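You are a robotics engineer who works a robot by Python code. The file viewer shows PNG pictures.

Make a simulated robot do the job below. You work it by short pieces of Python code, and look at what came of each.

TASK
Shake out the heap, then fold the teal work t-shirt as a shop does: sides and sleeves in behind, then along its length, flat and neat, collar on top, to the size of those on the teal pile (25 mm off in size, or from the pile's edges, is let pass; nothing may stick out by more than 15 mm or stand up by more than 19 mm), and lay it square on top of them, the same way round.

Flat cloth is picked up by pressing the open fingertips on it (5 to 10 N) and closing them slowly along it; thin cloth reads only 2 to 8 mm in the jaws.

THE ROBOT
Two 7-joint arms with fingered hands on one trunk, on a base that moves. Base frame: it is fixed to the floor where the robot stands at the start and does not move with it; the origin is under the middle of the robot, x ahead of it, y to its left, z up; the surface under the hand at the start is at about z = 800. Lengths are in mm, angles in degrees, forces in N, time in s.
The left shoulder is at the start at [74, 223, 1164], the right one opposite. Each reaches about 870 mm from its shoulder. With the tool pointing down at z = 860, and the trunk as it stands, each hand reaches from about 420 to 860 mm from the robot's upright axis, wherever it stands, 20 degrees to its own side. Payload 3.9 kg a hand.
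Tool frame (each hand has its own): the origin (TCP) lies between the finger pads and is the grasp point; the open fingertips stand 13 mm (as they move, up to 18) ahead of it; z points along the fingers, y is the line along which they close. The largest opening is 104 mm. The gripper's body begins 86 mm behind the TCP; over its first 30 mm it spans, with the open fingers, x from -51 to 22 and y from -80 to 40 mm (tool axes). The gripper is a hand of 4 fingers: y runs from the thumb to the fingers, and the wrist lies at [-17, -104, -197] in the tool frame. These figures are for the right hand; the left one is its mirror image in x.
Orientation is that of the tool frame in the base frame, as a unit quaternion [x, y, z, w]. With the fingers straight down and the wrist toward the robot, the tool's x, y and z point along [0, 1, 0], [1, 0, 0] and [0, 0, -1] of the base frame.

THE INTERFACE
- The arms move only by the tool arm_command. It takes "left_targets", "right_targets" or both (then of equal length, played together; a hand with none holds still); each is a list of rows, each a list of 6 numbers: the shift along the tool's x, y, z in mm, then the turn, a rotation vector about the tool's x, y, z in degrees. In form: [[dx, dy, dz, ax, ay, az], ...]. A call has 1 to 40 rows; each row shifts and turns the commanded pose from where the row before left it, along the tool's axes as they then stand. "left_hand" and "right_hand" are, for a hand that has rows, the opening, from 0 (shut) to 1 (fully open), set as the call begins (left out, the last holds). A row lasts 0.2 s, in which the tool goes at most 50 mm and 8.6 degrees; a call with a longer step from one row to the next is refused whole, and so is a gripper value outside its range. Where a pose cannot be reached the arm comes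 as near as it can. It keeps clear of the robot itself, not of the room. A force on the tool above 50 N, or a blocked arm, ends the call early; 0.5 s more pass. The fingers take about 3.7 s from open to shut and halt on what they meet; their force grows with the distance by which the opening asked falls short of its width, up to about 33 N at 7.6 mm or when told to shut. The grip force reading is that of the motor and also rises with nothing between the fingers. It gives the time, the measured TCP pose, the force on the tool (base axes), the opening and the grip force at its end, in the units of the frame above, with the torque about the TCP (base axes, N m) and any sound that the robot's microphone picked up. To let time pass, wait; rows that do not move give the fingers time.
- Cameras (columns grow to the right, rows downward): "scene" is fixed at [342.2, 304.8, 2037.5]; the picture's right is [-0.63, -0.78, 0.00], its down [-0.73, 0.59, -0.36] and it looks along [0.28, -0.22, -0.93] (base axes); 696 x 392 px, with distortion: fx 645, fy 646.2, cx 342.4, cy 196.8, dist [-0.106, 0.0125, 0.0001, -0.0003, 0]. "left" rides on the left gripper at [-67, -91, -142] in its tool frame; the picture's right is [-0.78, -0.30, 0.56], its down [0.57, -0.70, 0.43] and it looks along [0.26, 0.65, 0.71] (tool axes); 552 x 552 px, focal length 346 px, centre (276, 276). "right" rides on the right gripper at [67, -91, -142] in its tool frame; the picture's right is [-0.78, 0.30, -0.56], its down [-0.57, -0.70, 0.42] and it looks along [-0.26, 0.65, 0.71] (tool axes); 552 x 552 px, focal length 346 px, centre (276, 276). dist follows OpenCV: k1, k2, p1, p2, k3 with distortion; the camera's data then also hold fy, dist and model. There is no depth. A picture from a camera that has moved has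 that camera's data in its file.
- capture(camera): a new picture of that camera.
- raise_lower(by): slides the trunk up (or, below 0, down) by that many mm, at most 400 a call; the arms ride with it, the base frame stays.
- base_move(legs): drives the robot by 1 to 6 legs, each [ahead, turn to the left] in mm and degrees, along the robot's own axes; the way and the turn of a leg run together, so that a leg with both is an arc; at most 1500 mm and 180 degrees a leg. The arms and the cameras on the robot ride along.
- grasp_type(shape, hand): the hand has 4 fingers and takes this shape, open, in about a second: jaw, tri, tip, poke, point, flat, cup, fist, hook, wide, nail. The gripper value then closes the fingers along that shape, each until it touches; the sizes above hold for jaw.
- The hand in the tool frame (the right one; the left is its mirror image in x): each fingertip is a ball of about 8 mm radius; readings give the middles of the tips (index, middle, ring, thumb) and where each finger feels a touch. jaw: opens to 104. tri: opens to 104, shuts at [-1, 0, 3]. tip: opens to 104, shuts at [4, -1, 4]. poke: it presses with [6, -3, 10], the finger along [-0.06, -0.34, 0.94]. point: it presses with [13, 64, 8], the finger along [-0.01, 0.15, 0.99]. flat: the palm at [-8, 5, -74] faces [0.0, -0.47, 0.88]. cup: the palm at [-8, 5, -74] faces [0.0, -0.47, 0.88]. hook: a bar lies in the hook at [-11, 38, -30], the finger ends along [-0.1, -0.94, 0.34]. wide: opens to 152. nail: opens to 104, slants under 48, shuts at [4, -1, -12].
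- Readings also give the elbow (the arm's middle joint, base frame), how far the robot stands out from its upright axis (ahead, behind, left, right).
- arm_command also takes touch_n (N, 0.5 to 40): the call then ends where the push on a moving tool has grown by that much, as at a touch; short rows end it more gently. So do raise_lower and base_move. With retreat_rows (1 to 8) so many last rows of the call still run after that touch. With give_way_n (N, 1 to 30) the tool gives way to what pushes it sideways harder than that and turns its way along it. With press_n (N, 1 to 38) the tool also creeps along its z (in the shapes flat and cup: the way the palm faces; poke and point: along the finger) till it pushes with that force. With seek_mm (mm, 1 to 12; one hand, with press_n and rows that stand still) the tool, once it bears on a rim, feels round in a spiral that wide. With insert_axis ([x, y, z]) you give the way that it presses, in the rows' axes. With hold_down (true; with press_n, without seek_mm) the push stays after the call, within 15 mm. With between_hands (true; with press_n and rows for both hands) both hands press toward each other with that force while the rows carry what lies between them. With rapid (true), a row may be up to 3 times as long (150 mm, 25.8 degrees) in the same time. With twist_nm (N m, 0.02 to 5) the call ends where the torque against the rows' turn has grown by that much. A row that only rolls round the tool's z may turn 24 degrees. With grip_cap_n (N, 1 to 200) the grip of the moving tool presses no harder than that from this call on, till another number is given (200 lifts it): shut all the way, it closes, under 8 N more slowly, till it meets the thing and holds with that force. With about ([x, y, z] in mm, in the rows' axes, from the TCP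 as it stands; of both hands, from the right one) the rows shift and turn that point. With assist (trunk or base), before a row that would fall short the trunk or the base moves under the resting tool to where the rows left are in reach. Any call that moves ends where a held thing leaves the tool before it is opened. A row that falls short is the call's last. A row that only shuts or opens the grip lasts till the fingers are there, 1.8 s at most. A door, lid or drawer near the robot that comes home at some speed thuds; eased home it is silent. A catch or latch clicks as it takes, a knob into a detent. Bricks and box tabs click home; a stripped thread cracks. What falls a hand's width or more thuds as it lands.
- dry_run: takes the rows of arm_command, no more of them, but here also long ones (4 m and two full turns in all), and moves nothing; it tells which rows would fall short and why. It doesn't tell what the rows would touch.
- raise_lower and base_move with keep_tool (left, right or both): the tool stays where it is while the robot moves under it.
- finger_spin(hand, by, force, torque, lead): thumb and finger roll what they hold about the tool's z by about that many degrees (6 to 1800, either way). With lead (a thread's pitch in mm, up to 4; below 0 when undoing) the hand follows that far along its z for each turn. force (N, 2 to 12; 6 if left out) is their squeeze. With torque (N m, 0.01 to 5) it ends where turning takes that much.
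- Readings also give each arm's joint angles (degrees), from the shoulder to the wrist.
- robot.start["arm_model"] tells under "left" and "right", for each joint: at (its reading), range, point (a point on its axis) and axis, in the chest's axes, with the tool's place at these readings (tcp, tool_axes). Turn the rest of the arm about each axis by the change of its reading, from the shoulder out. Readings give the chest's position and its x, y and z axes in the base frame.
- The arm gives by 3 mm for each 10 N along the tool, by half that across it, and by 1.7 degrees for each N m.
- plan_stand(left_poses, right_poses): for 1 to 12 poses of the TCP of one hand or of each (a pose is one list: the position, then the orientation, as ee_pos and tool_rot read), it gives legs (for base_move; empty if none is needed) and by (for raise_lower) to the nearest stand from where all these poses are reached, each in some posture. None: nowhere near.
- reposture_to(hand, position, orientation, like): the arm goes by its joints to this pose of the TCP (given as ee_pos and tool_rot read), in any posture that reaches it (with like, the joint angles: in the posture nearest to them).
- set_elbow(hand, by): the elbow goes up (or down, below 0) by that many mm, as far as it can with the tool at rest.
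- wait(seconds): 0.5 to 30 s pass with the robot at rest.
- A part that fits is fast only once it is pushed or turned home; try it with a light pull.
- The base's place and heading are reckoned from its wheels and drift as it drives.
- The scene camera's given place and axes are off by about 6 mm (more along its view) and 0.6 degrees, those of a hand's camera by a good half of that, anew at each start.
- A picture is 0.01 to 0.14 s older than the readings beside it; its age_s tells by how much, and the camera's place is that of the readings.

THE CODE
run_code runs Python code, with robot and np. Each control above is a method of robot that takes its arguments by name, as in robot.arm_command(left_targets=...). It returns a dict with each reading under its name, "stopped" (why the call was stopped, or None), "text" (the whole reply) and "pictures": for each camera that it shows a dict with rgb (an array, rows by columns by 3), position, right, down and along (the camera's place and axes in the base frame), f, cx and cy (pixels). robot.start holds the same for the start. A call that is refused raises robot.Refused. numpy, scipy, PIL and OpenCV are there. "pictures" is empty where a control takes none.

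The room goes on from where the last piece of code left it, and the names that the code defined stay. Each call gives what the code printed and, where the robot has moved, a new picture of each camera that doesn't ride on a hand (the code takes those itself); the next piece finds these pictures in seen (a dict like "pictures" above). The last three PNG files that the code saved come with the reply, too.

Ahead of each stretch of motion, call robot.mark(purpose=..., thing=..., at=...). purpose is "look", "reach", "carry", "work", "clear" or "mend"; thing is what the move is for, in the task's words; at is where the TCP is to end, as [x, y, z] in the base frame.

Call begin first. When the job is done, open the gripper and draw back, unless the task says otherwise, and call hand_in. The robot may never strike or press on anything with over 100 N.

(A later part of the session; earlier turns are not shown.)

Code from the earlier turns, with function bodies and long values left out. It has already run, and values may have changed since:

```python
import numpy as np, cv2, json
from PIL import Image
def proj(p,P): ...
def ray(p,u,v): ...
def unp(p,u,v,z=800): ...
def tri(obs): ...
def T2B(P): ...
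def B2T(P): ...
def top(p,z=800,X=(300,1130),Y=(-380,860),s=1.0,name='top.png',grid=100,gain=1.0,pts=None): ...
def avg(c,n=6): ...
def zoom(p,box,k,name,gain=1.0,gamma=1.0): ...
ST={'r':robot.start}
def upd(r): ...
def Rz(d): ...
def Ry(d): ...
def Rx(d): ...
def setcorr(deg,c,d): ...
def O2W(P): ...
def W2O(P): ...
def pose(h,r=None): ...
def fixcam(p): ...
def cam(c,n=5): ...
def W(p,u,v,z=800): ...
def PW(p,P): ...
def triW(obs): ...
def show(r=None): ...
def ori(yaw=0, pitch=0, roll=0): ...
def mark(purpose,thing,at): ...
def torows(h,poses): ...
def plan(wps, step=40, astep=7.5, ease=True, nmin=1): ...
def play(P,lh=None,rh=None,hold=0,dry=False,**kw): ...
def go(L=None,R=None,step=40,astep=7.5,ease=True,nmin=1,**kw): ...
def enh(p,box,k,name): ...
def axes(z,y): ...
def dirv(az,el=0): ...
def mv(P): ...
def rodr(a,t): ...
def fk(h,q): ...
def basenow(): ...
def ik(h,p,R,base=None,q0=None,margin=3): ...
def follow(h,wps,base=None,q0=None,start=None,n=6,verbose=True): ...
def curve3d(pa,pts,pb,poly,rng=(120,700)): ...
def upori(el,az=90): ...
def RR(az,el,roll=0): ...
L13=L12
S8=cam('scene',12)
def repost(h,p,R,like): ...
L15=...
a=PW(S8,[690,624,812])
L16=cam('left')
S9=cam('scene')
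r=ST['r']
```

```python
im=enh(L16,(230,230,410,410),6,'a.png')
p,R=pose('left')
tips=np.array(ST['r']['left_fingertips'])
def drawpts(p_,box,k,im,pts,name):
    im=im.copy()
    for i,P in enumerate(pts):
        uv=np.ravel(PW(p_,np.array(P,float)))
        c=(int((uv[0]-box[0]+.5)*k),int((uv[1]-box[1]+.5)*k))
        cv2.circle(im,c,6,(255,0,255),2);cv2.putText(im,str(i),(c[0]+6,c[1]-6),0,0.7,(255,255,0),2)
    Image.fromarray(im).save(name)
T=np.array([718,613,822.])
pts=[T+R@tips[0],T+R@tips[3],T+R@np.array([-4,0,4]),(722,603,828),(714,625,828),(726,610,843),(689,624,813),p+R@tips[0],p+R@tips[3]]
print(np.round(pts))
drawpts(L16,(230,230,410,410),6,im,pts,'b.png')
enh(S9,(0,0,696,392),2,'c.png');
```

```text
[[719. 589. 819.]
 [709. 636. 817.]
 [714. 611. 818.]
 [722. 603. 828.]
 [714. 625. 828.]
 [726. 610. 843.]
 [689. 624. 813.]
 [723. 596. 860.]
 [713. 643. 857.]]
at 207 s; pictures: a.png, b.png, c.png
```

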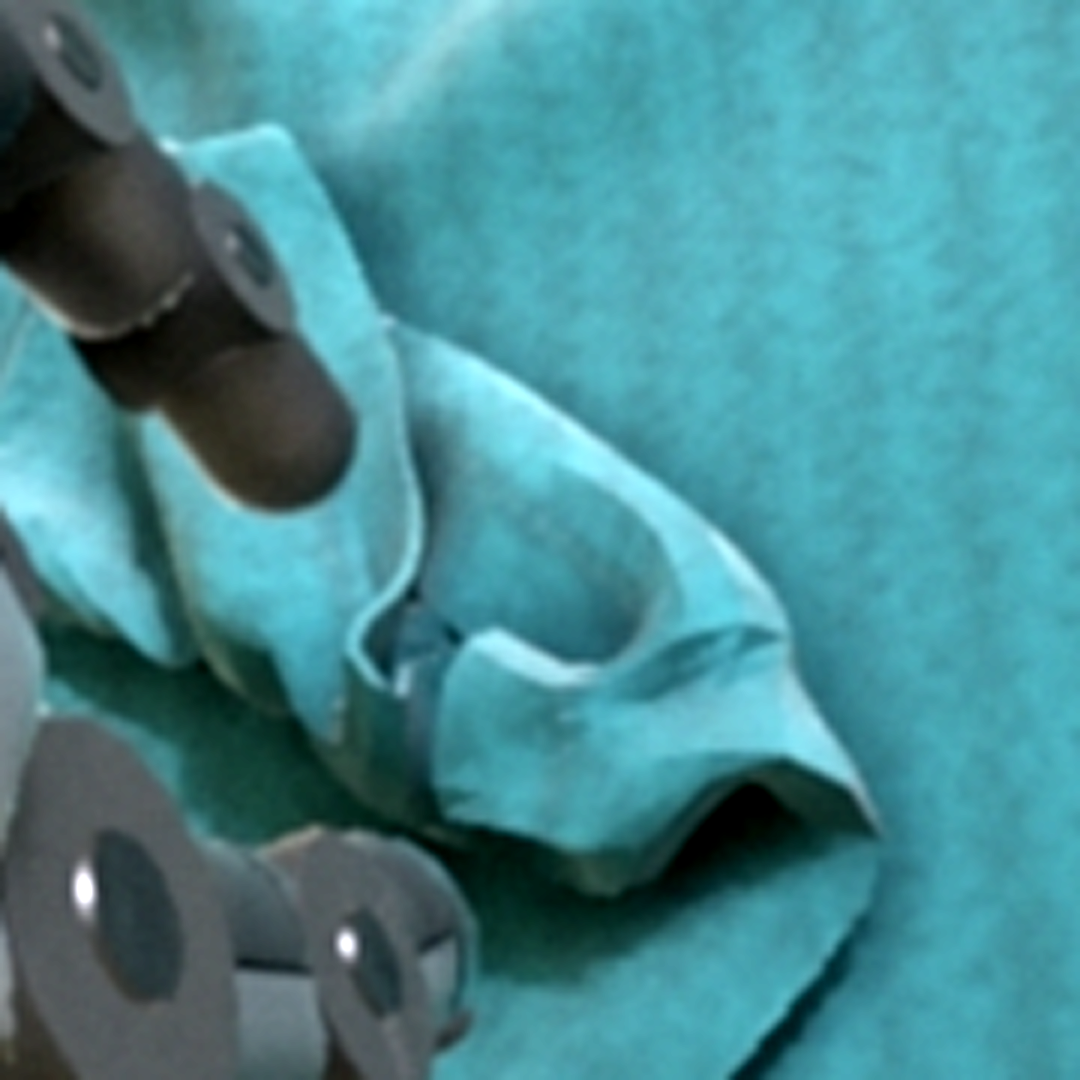

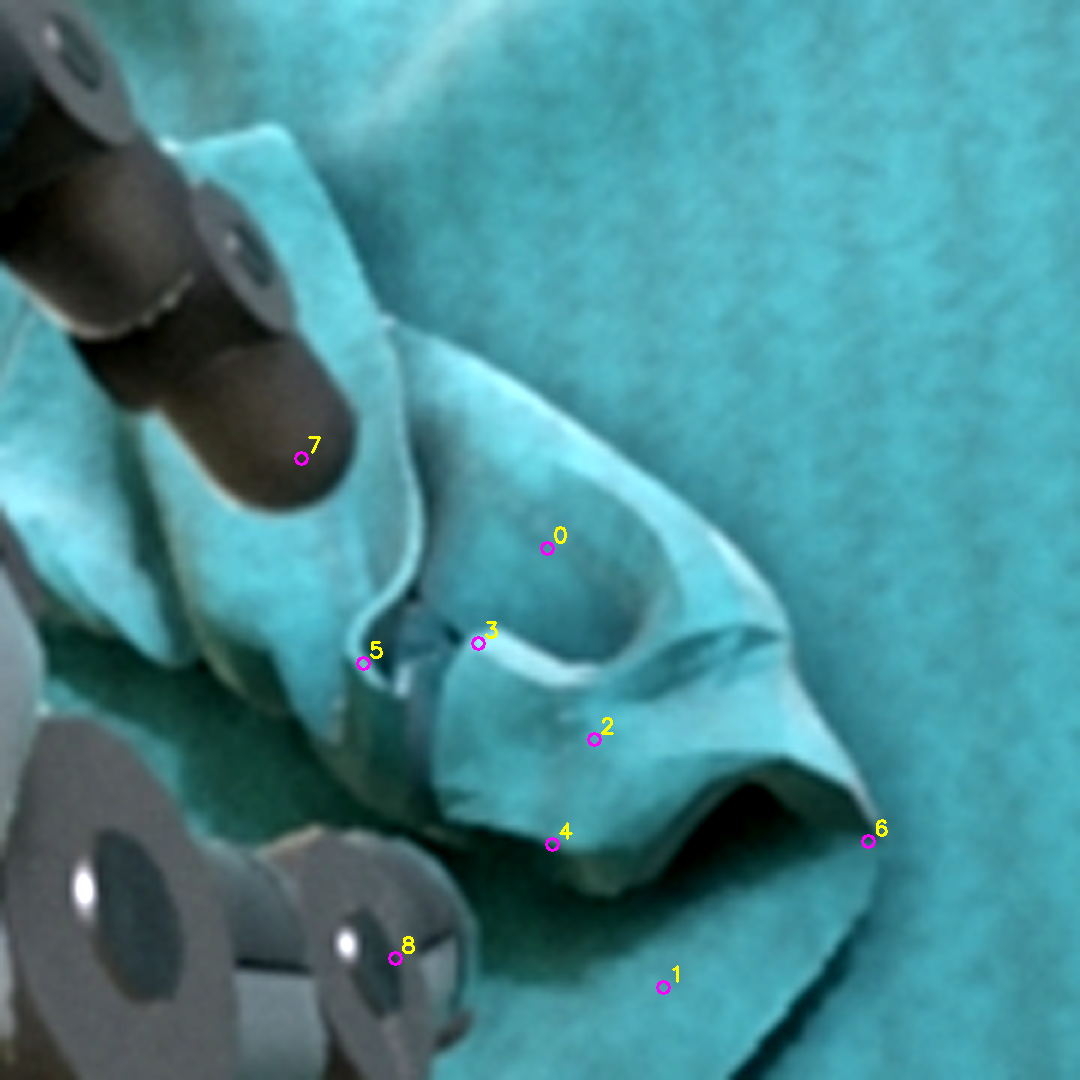

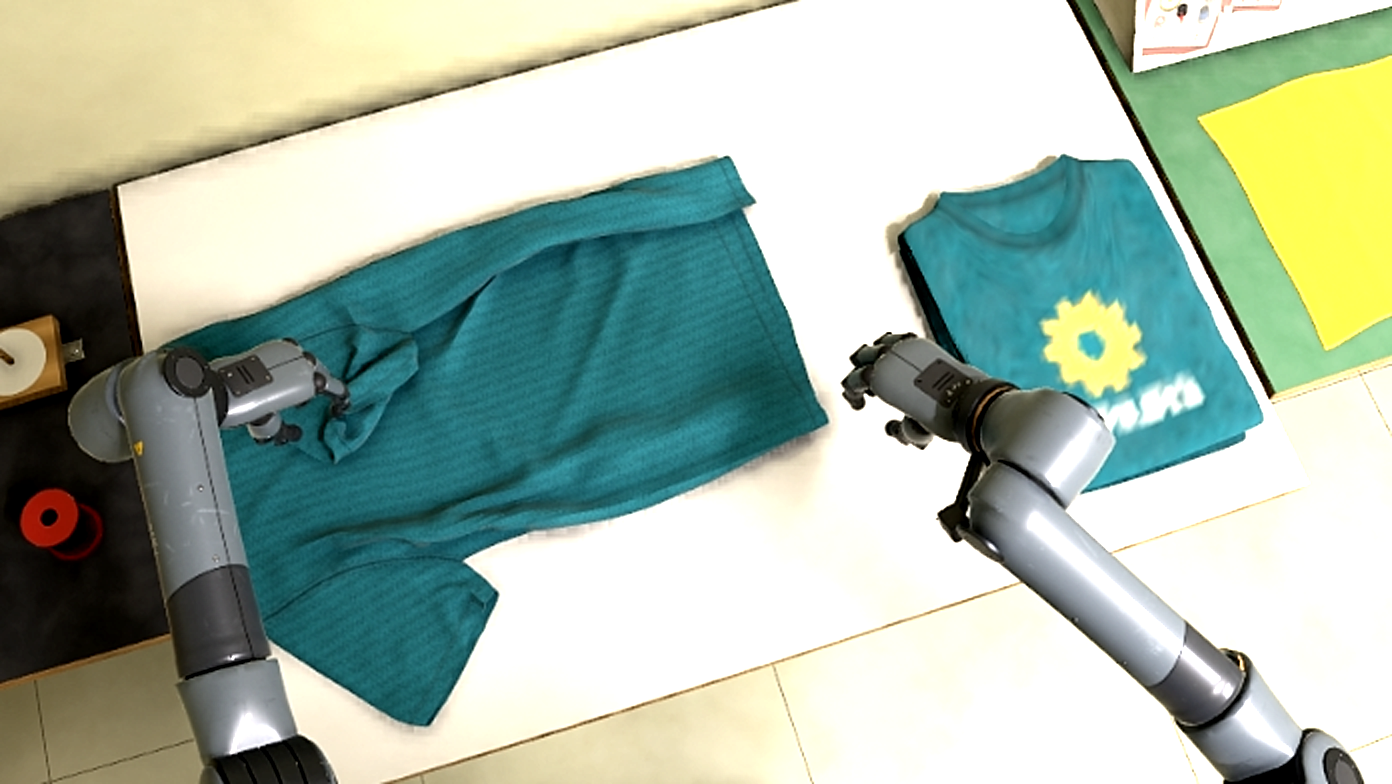

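```python
p,R=pose('left')
T=np.array([719,614,822.])
mark('mend','rolled sleeve tip of the t-shirt',T)
r=go(L=[(T,R)],step=15,touch_n=2.0);show()
r=upd(robot.arm_command(left_targets=[[0]*6]*2,left_hand=0.0));show()
print(r['left_fingertips'])
L17=cam('left');enh(L17,(200,200,480,480),4,'a.png');
```

```text
t 209.4 stopped None
left [719.6 614.4 822. ] z [ 0.02 -0.07 -1.  ] y [ 0.37 -0.93  0.07] F [-0.1 -0.2  0.3] w 32.1 gf 0.1 q [55, 27, -9, 39, 69, -79, -70]
right [540.1 112.1 940.1] z [ 0.16  0.08 -0.98] y [0.89 0.41 0.18] F [ 0.2 -0.5  0.4] w 22.3 gf 0.0 q [6, 54, -6, 128, 51, -65, 12]
base [  0.6 373.2] -1.3 chest z 1162.9
t 211.9 stopped None
left [719.5 614.6 822.1] z [ 0.02 -0.07 -1.  ] y [ 0.37 -0.93  0.07] F [-0.1 -0.1  0.3] w 0.0 gf 33.0 q [55, 27, -9, 39, 69, -79, -70]
right [540.  112.1 940.1] z [ 0.16  0.08 -0.98] y [0.89 0.41 0.18] F [ 0.2 -0.2  0.6] w 22.3 gf 0.2 q [6, 54, -6, 128, 51, -65, 12]
base [  0.6 373.2] -1.3 chest z 1162.9
[[-4.8, -16.4, -5.1], [11.5, 0.2, -50.2], [29.8, -7.8, -61.0], [6.5, 8.2, -3.7]]
at 212 s; pictures: scene, a.png
```

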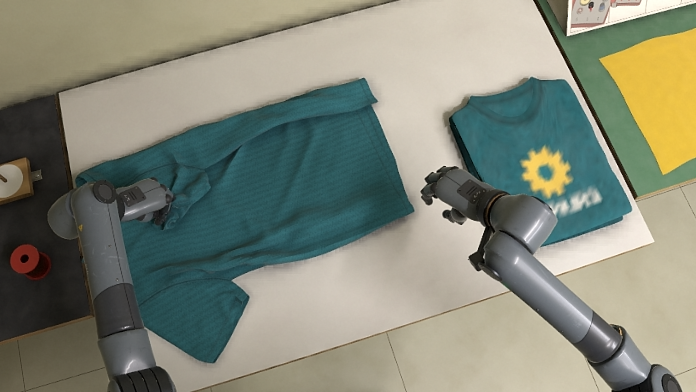

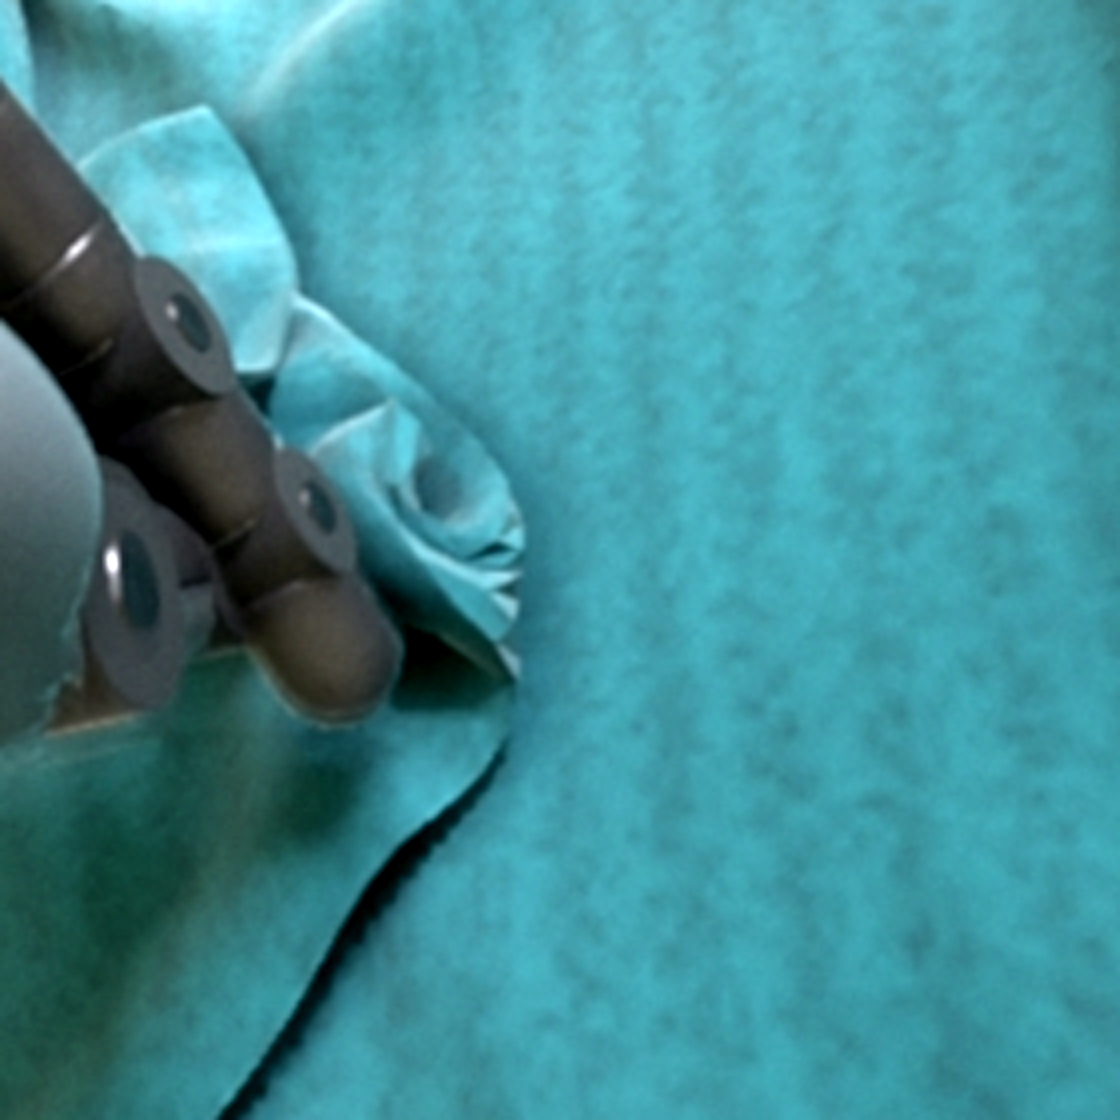

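```python
p,R=pose('left')
mark('mend','rolled sleeve tip of the t-shirt',(690,603,840))
r=go(L=[((712,612,838),R),((692,604,840),R)],step=12);show()
print(r['left_fingertips'])
L18=cam('left');enh(L18,(180,160,460,440),4,'a.png')
R18=cam('right');zoom(R18,(0,0,552,552),2,'b.png',gain=1.2)
S10=cam('scene');top(S10,815,X=(600,930),Y=(450,820),s=3,name='c.png',gain=1.6,grid=50);
```

```text
t 214.0 stopped None
left [691.6 603.7 839.7] z [ 0.02 -0.07 -1.  ] y [ 0.37 -0.93  0.07] F [-0.2  0.   0.3] w 0.0 gf 3.0 q [44, 29, -7, 61, 67, -83, -60]
right [540.1 112.1 940.1] z [ 0.16  0.08 -0.98] y [0.89 0.41 0.18] F [ 0.4 -0.2  0.6] w 22.3 gf 0.1 q [6, 54, -6, 128, 51, -65, 12]
base [  0.6 373.2] -1.3 chest z 1163.0
[[-5.5, -8.5, 0.2], [10.8, 3.5, -55.1], [30.3, -3.8, -67.8], [5.5, 6.1, -4.0]]
at 214 s; pictures: scene, a.png, b.png, c.png
```

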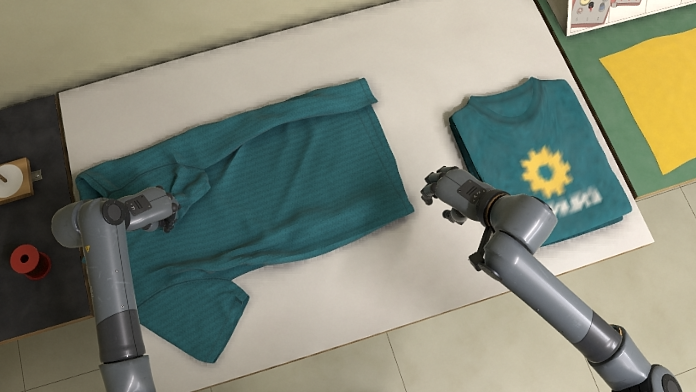

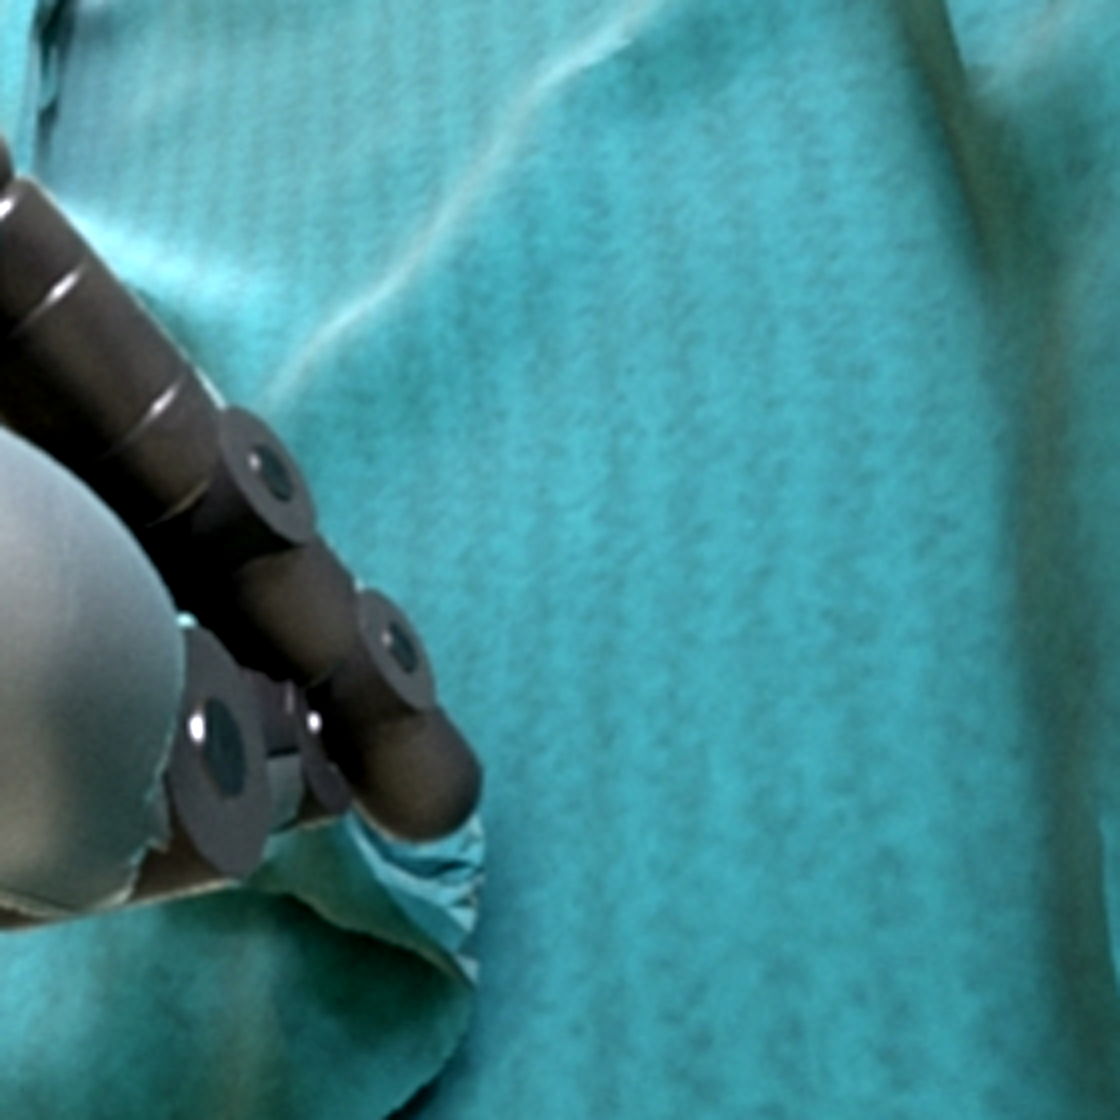

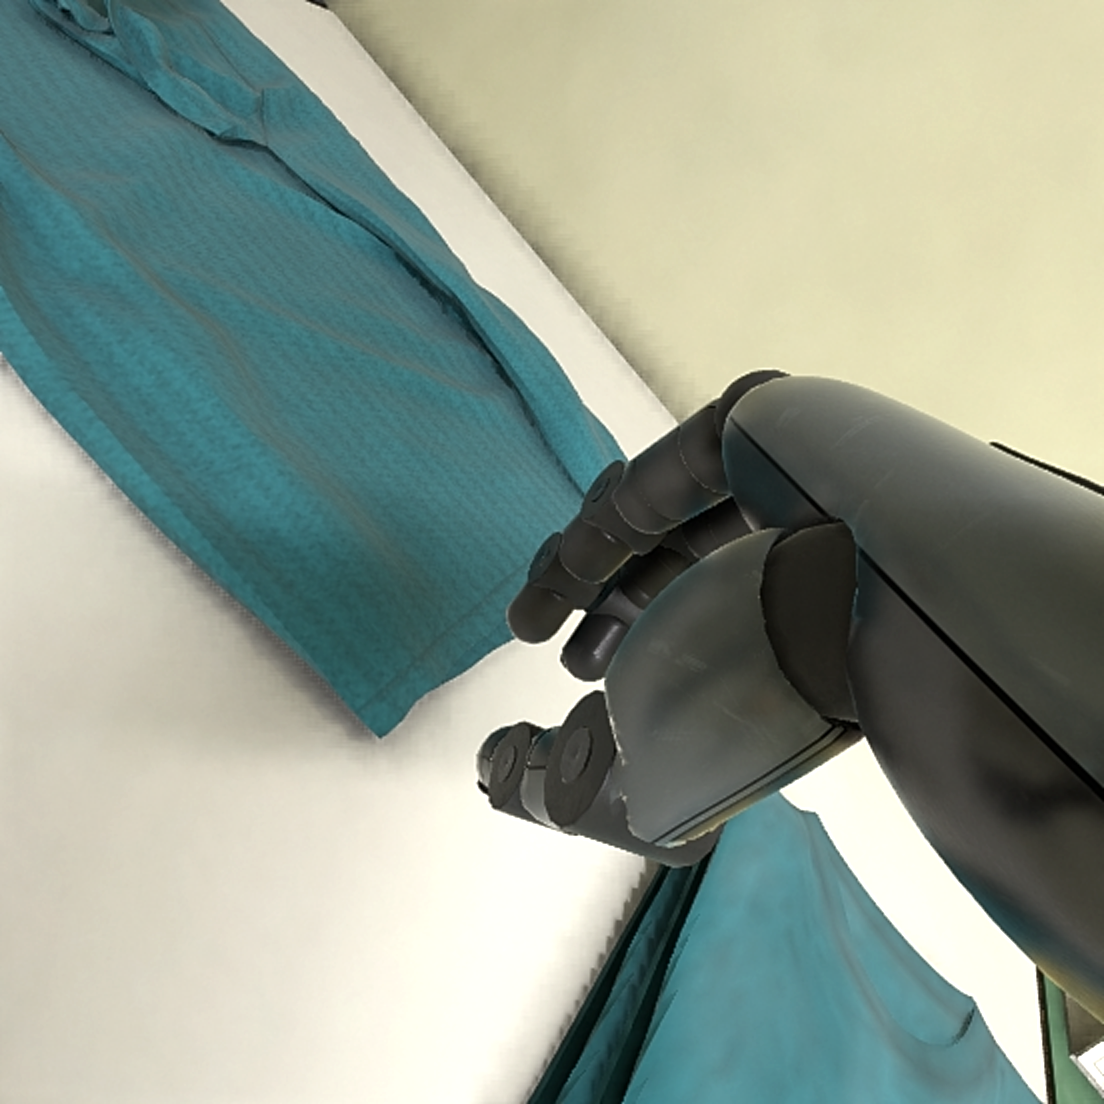

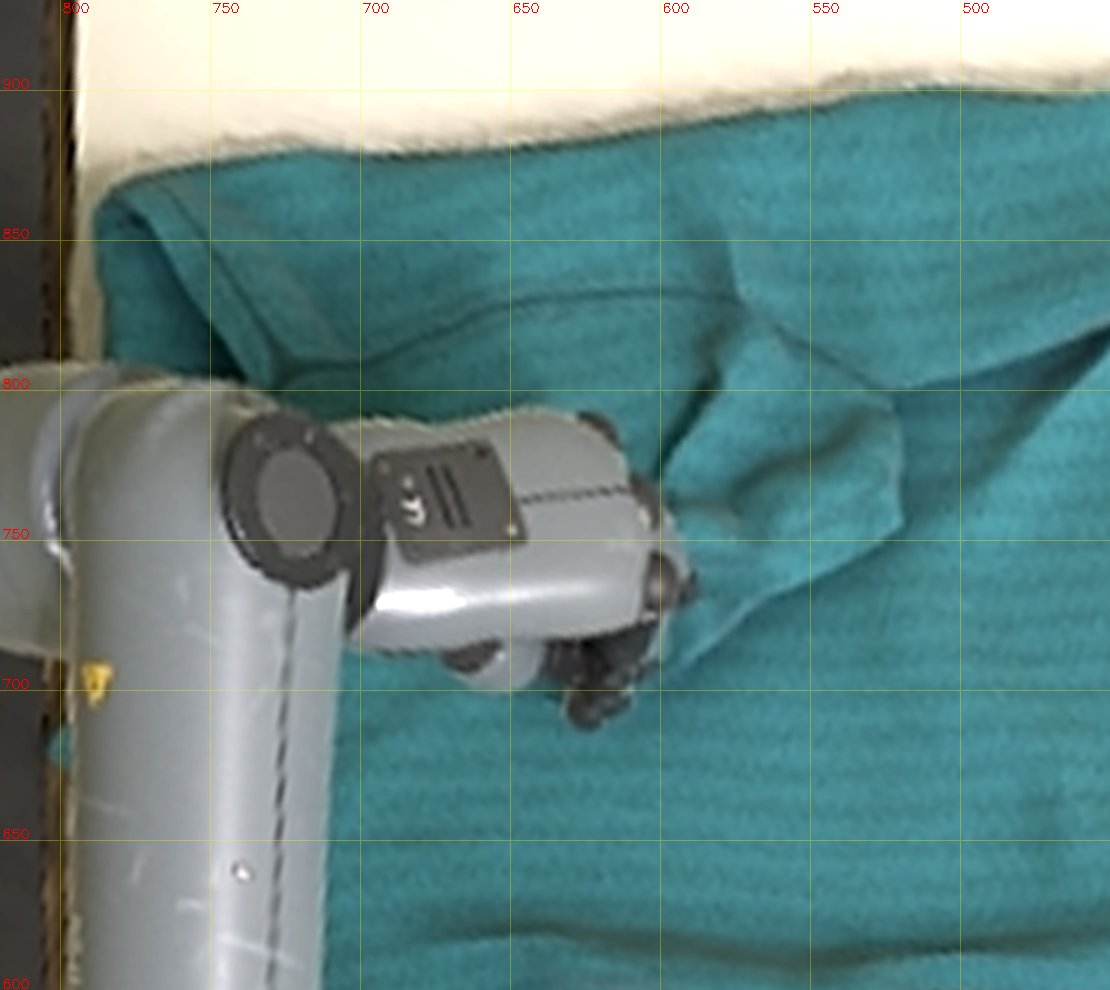

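```python
p,R=pose('left')
mark('mend','rolled sleeve tip of the t-shirt',(712,620,866))
r=go(L=[((700,610,862),R),((712,620,866),R)],step=20)
r=upd(robot.grasp_type(shape='jaw',hand='left'));show()
print(r['left_fingertips'])
L19=cam('left');enh(L19,(220,220,440,440),5,'a.png')
S10=cam('scene');top(S10,815,X=(600,930),Y=(450,820),s=3,name='c.png',gain=1.6,grid=50);
```

```text
t 216.2 stopped None
left [711.5 619.8 865.9] z [ 0.02 -0.07 -1.  ] y [ 0.37 -0.93  0.07] F [-0.1 -0.1  0.4] w 93.5 gf 0.1 q [51, 30, -7, 52, 68, -84, -63]
right [540.  112.1 940.1] z [ 0.16  0.08 -0.98] y [0.89 0.41 0.18] F [ 0.1 -0.3  0.4] w 22.3 gf 0.1 q [6, 54, -6, 128, 51, -65, 12]
base [  0.6 373.2] -1.3 chest z 1162.9
[[-11.7, 59.9, 2.5], [10.8, 55.4, 4.6], [33.8, 53.0, 2.7], [2.7, -56.5, 1.1]]
at 217 s; pictures: scene, a.png, c.png
```

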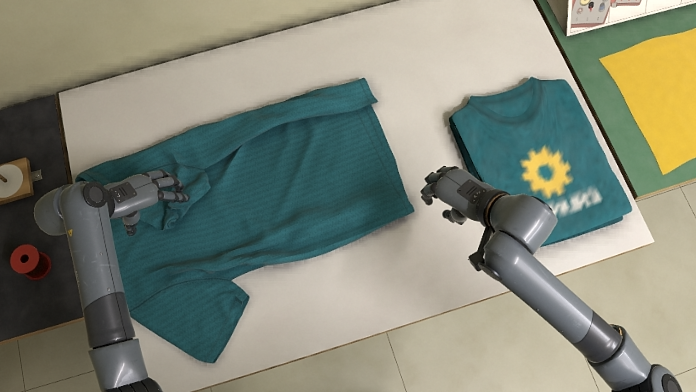

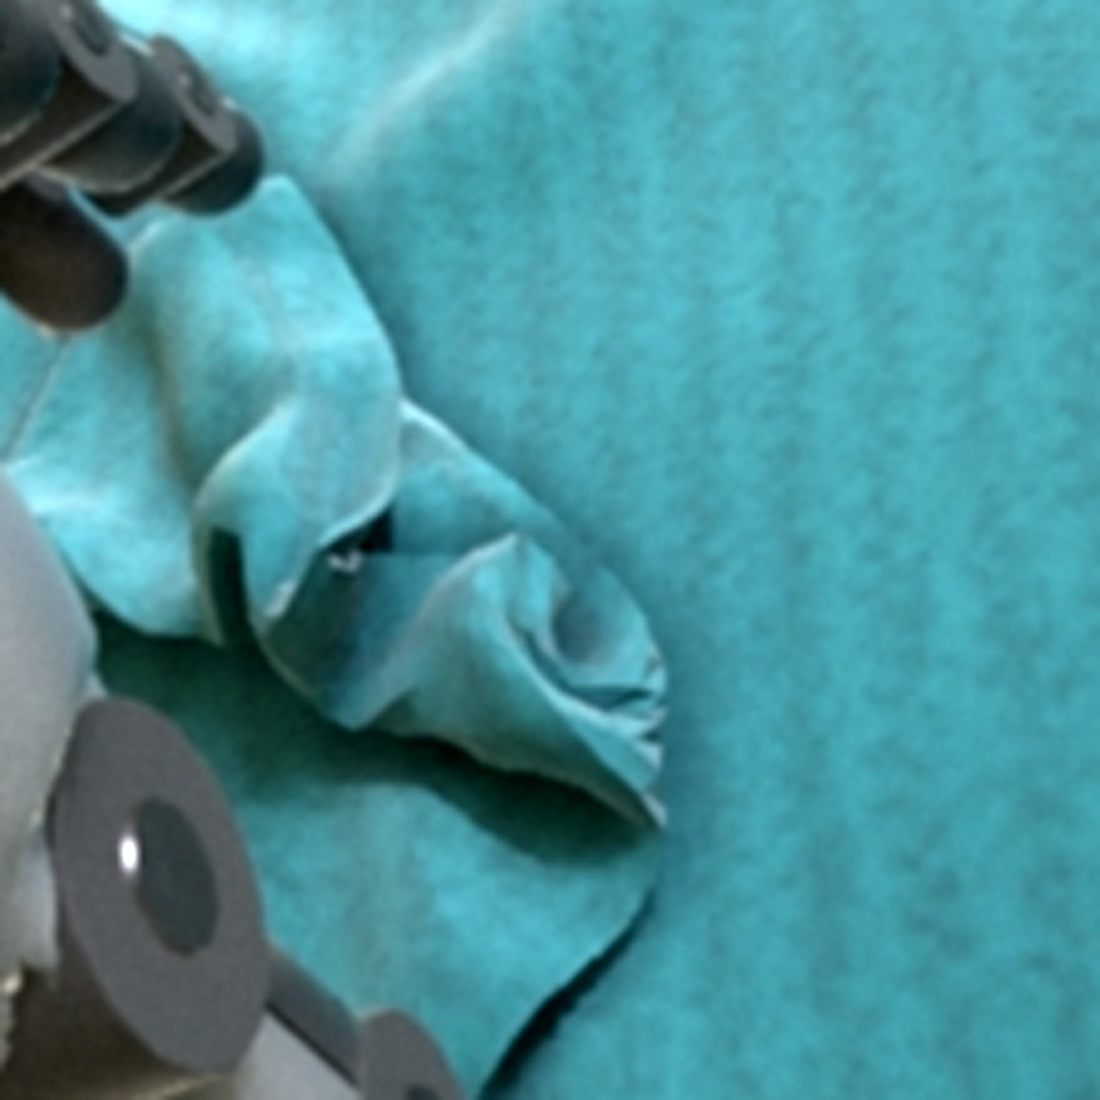

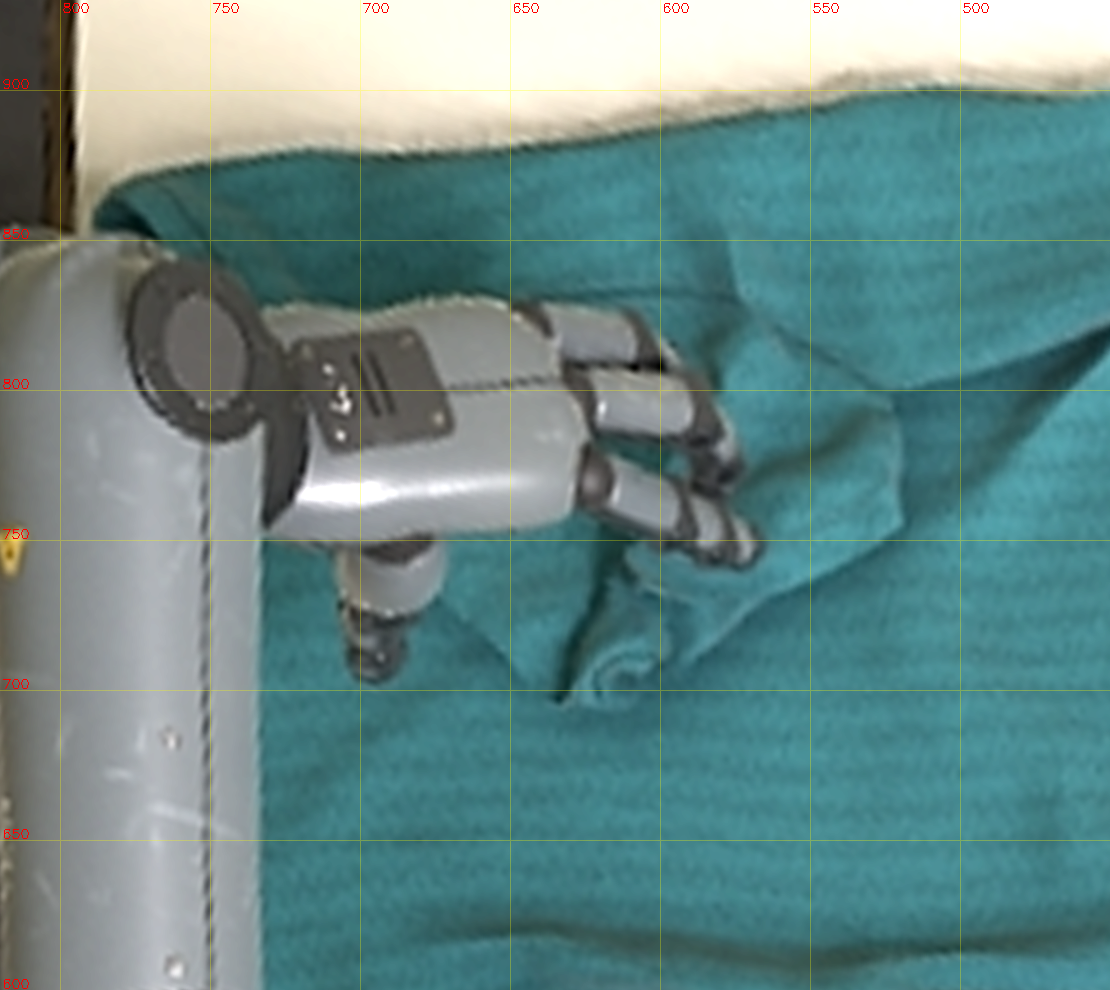

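```python
print('peak',triW([(L19,322.6,326.6),(L17,297.6,300.1)]))
print('corner',triW([(L19,352.2,385.2),(L17,329.1,369.6),(L18,180+476/4-.4,160+985/4-.4)]))
print('cuffnotch',triW([(L19,220+403/5-.4,220+402/5-.4),(L17,200+298/4-.4,200+295/4-.4)]))
print('lowcorner',triW([(L19,220+278/5-.4,220+175/5-.4),(L17,200+207/4-.4,200+107/4-.4)]))
print('edge',triW([(L19,220+665/5-.4,220+690/5-.4),(L17,200+525/4-.4,200+535/4-.4)]))
top(L19,822,X=(660,800),Y=(520,680),s=6,name='a.png',gain=1.7,grid=20)
top(S10,822,X=(660,800),Y=(520,680),s=6,name='b.png',gain=2.0,grid=20);
```

```text
peak (array([707.2, 592.7, 821.7]), [array([ 0.6, -0.6]), array([-0.7,  0.7])])
corner (array([695.1, 628.6, 810.8]), [array([-0.2, -0.3]), array([-0.1, -0.1]), array([0.2, 0.5])])
cuffnotch (array([728. , 564.8, 816.3]), [array([ 0.2, -0.2]), array([-0.3,  0.3])])
lowcorner (array([757.8, 507.7, 810.1]), [array([ 0.5, -0.4]), array([-0.6,  0.5])])
edge (array([686.8, 617.7, 824.9]), [array([ 0.9, -0.8]), array([-1.1,  1. ])])
at 217 s; pictures: a.png, b.png
```

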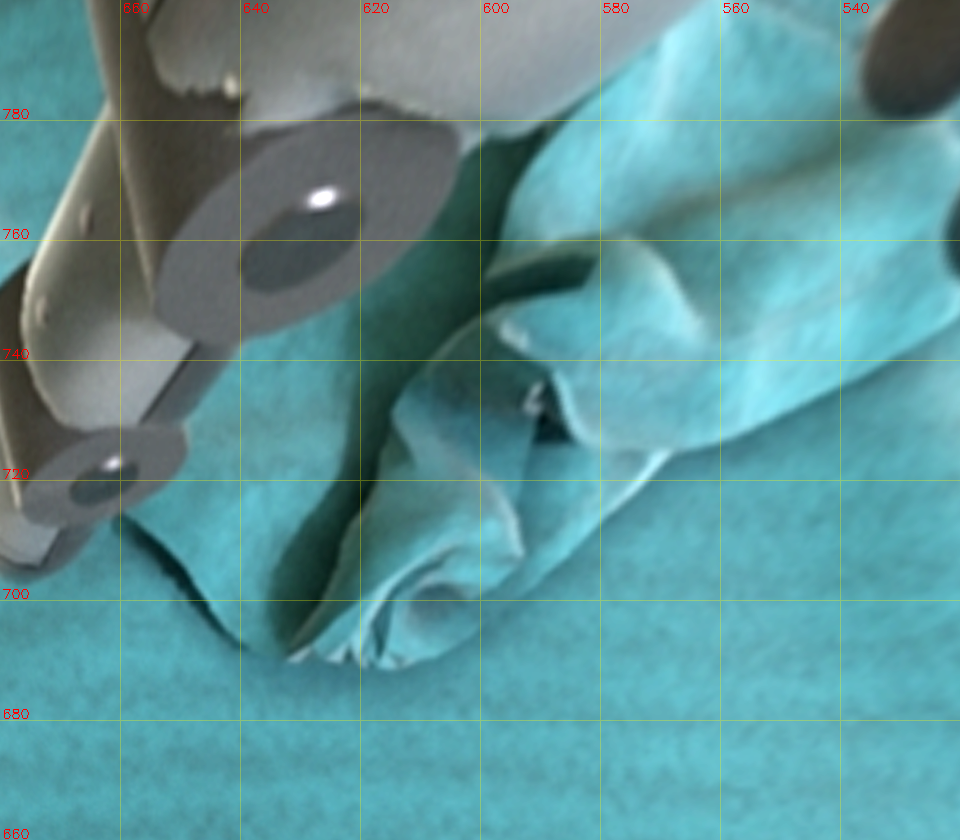

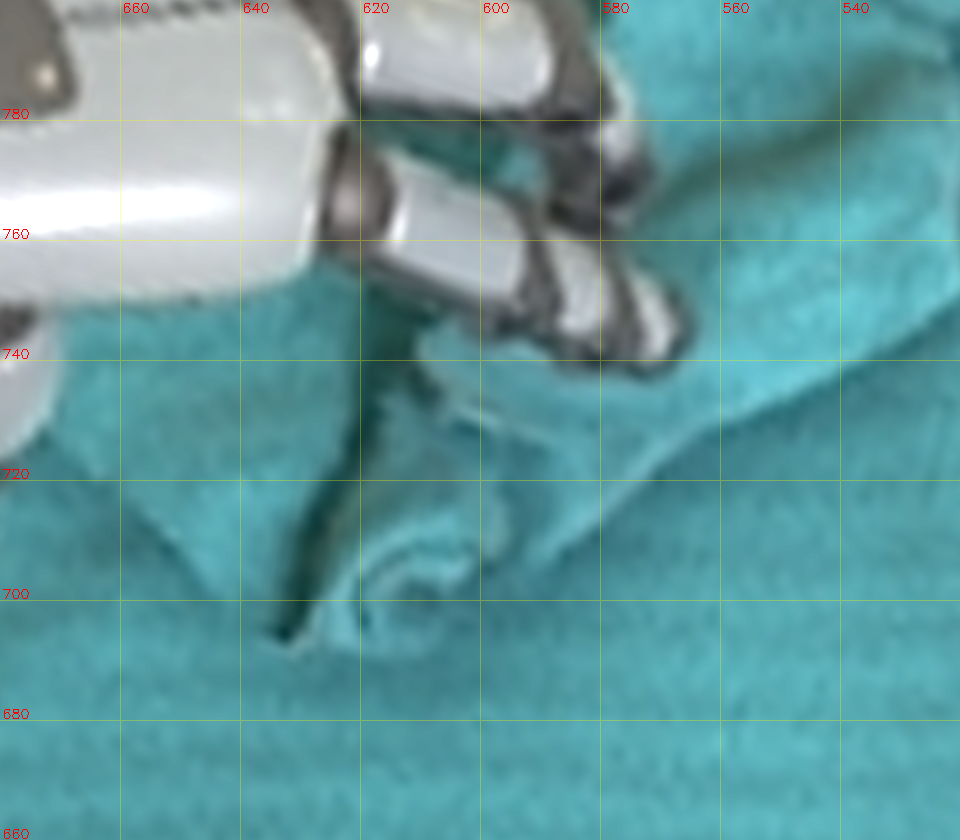

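```python
p,R=pose('left')
T=np.array([704,609,819.])
mark('mend','rolled sleeve tip of the t-shirt',T)
r=upd(robot.arm_command(left_targets=torows('left',[((709,617,858),R),((707,614,851),R)])+[[0]*6]*0,left_hand=0.33)) if False else None
r=go(L=[((706,612,852),R)],step=2.2,lh=0.33)
show()
r=go(L=[(T,R)],step=15,touch_n=1.5);show()
L20=cam('left');enh(L20,(200,200,480,480),4,'b.png')
r=upd(robot.arm_command(left_targets=[[0]*6]*2,left_hand=0.0));show()
print(r['left_fingertips'])
L21=cam('left');enh(L21,(200,200,480,480),4,'a.png');
```

```text
t 218.6 stopped None
left [706.4 612.  852.3] z [ 0.02 -0.07 -1.  ] y [ 0.37 -0.93  0.07] F [-0.3 -0.   0.5] w 35.1 gf 0.1 q [49, 29, -7, 54, 68, -83, -62]
right [540.  112.1 940.1] z [ 0.16  0.08 -0.98] y [0.89 0.41 0.18] F [ 0.1 -0.4  0.4] w 22.3 gf 0.2 q [6, 54, -6, 128, 51, -65, 12]
base [  0.6 373.2] -1.3 chest z 1162.9
t 220.4 stopped None
left [704.7 609.4 818.5] z [ 0.02 -0.07 -1.  ] y [ 0.37 -0.93  0.07] F [-0.2 -0.1  0.7] w 35.1 gf 0.0 q [48, 28, -8, 50, 68, -80, -66]
right [539.9 112.  940.1] z [ 0.16  0.08 -0.98] y [0.89 0.41 0.18] F [ 0.2 -0.6  0.6] w 22.3 gf 0.0 q [6, 54, -6, 128, 51, -65, 12]
base [  0.6 373.2] -1.3 chest z 1163.0
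t 222.8 stopped None
left [704.2 609.5 819. ] z [ 0.02 -0.07 -1.  ] y [ 0.37 -0.93  0.07] F [-0.3  0.1  1.3] w 0.0 gf 32.6 q [48, 28, -8, 50, 68, -80, -66]
right [539.9 112.1 940.2] z [ 0.16  0.08 -0.98] y [0.89 0.41 0.18] F [ 0.4 -0.5  0.4] w 22.3 gf 0.0 q [6, 54, -6, 128, 51, -65, 12]
base [  0.6 373.2] -1.3 chest z 1162.9
[[-5.5, -3.9, 2.2], [10.8, 5.4, 5.2], [28.6, -0.4, 1.2], [1.3, -7.5, 3.3]]
at 223 s; pictures: scene, b.png, a.png
```

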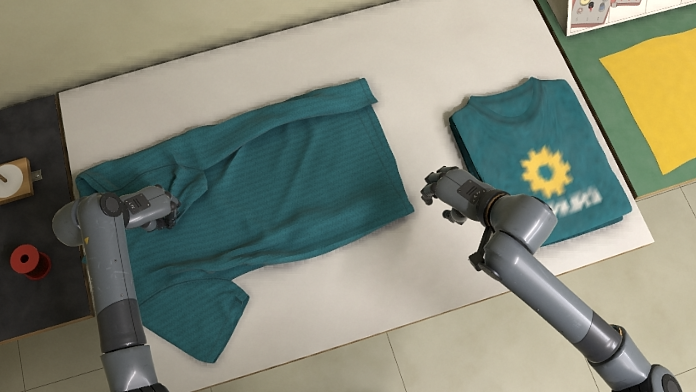

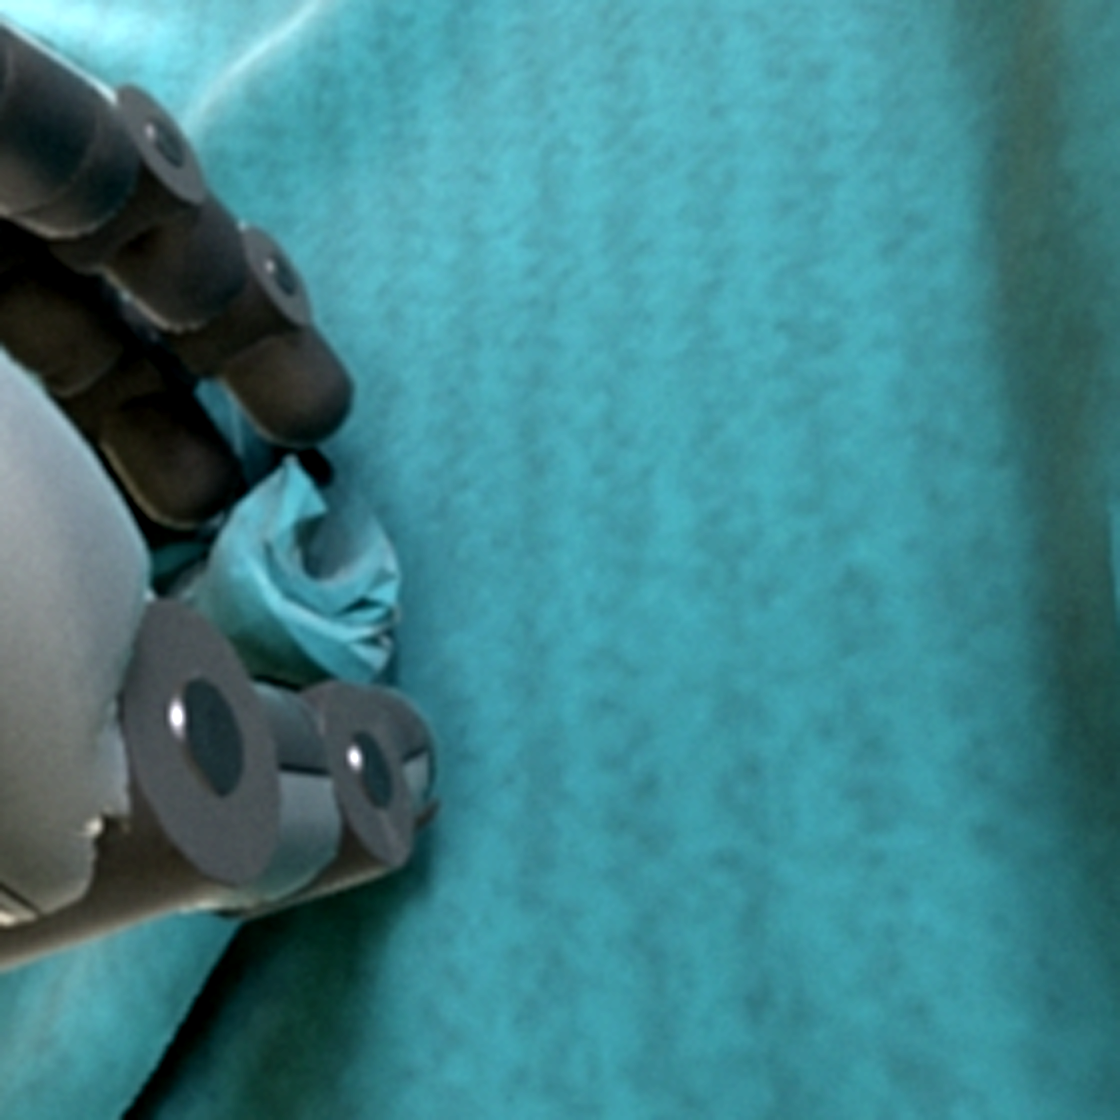

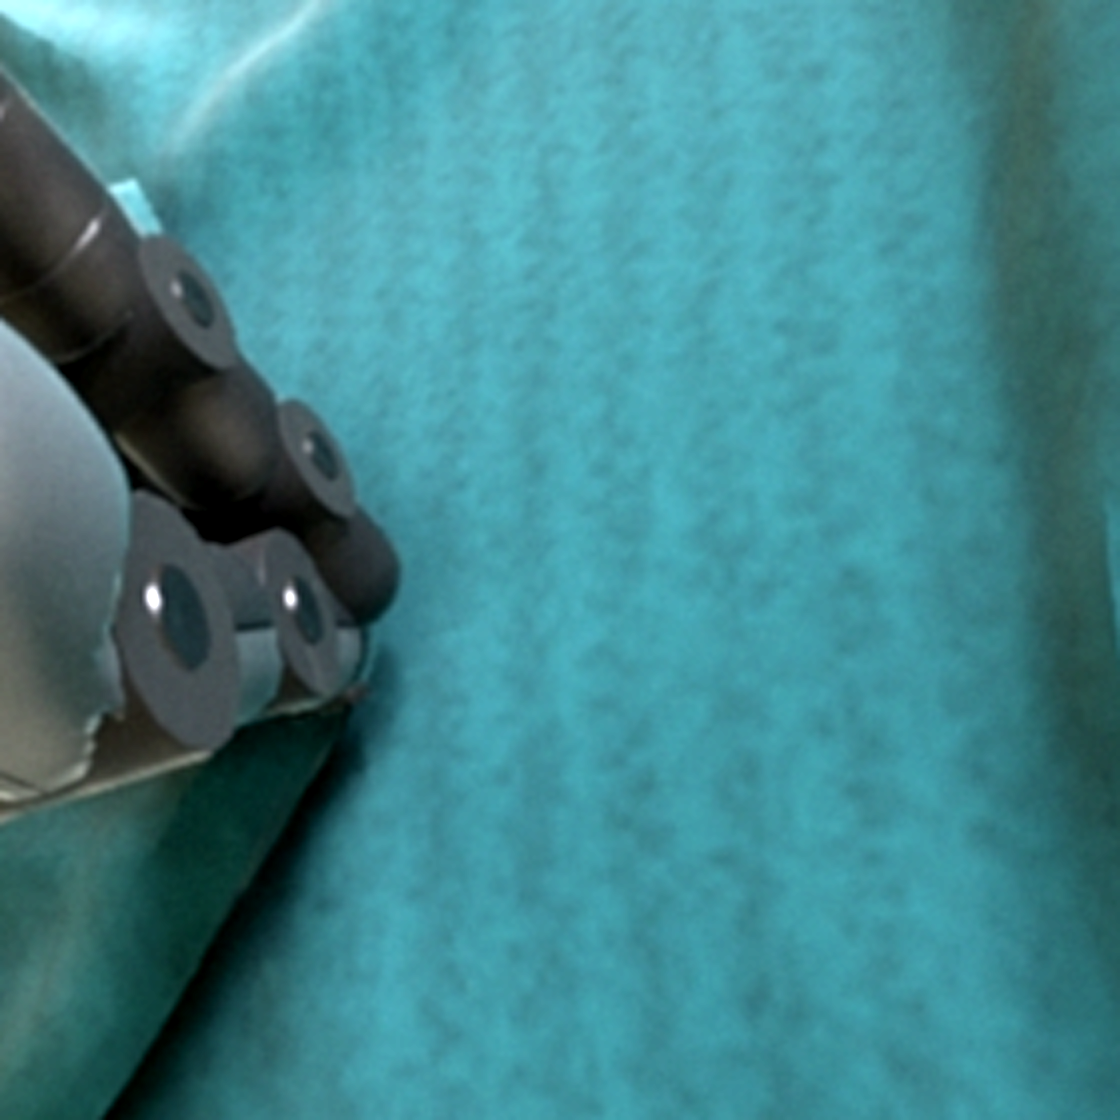

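```python
p,R=pose('left')
mark('mend','rolled sleeve tip of the t-shirt',(686,596,838))
r=go(L=[((700,606,836),R),((686,597,840),R)],step=12);show()
print(r['left_fingertips'])
L22=cam('left');enh(L22,(100,100,552,552),2.4,'a.png')
R22=cam('right');enh(R22,(0,0,200,130),6,'b.png')
S11=cam('scene');top(S11,815,X=(600,930),Y=(450,820),s=3,name='c.png',gain=1.6,grid=50);
```

```text
t 224.3 stopped None
left [686.1 597.  840. ] z [ 0.03 -0.07 -1.  ] y [ 0.37 -0.93  0.07] F [0.  0.  0.3] w 0.0 gf 33.1 q [42, 28, -7, 64, 66, -83, -58]
right [539.9 112.  940.2] z [ 0.16  0.08 -0.98] y [0.89 0.41 0.18] F [ 0.1 -0.2  0.1] w 22.3 gf 0.0 q [6, 54, -6, 128, 51, -65, 12]
base [  0.6 373.2] -1.3 chest z 1163.0
[[-5.5, -3.9, 2.2], [10.8, 5.4, 5.2], [28.6, -0.4, 1.2], [1.3, -7.5, 3.3]]
at 224 s; pictures: scene, a.png, b.png, c.png
```

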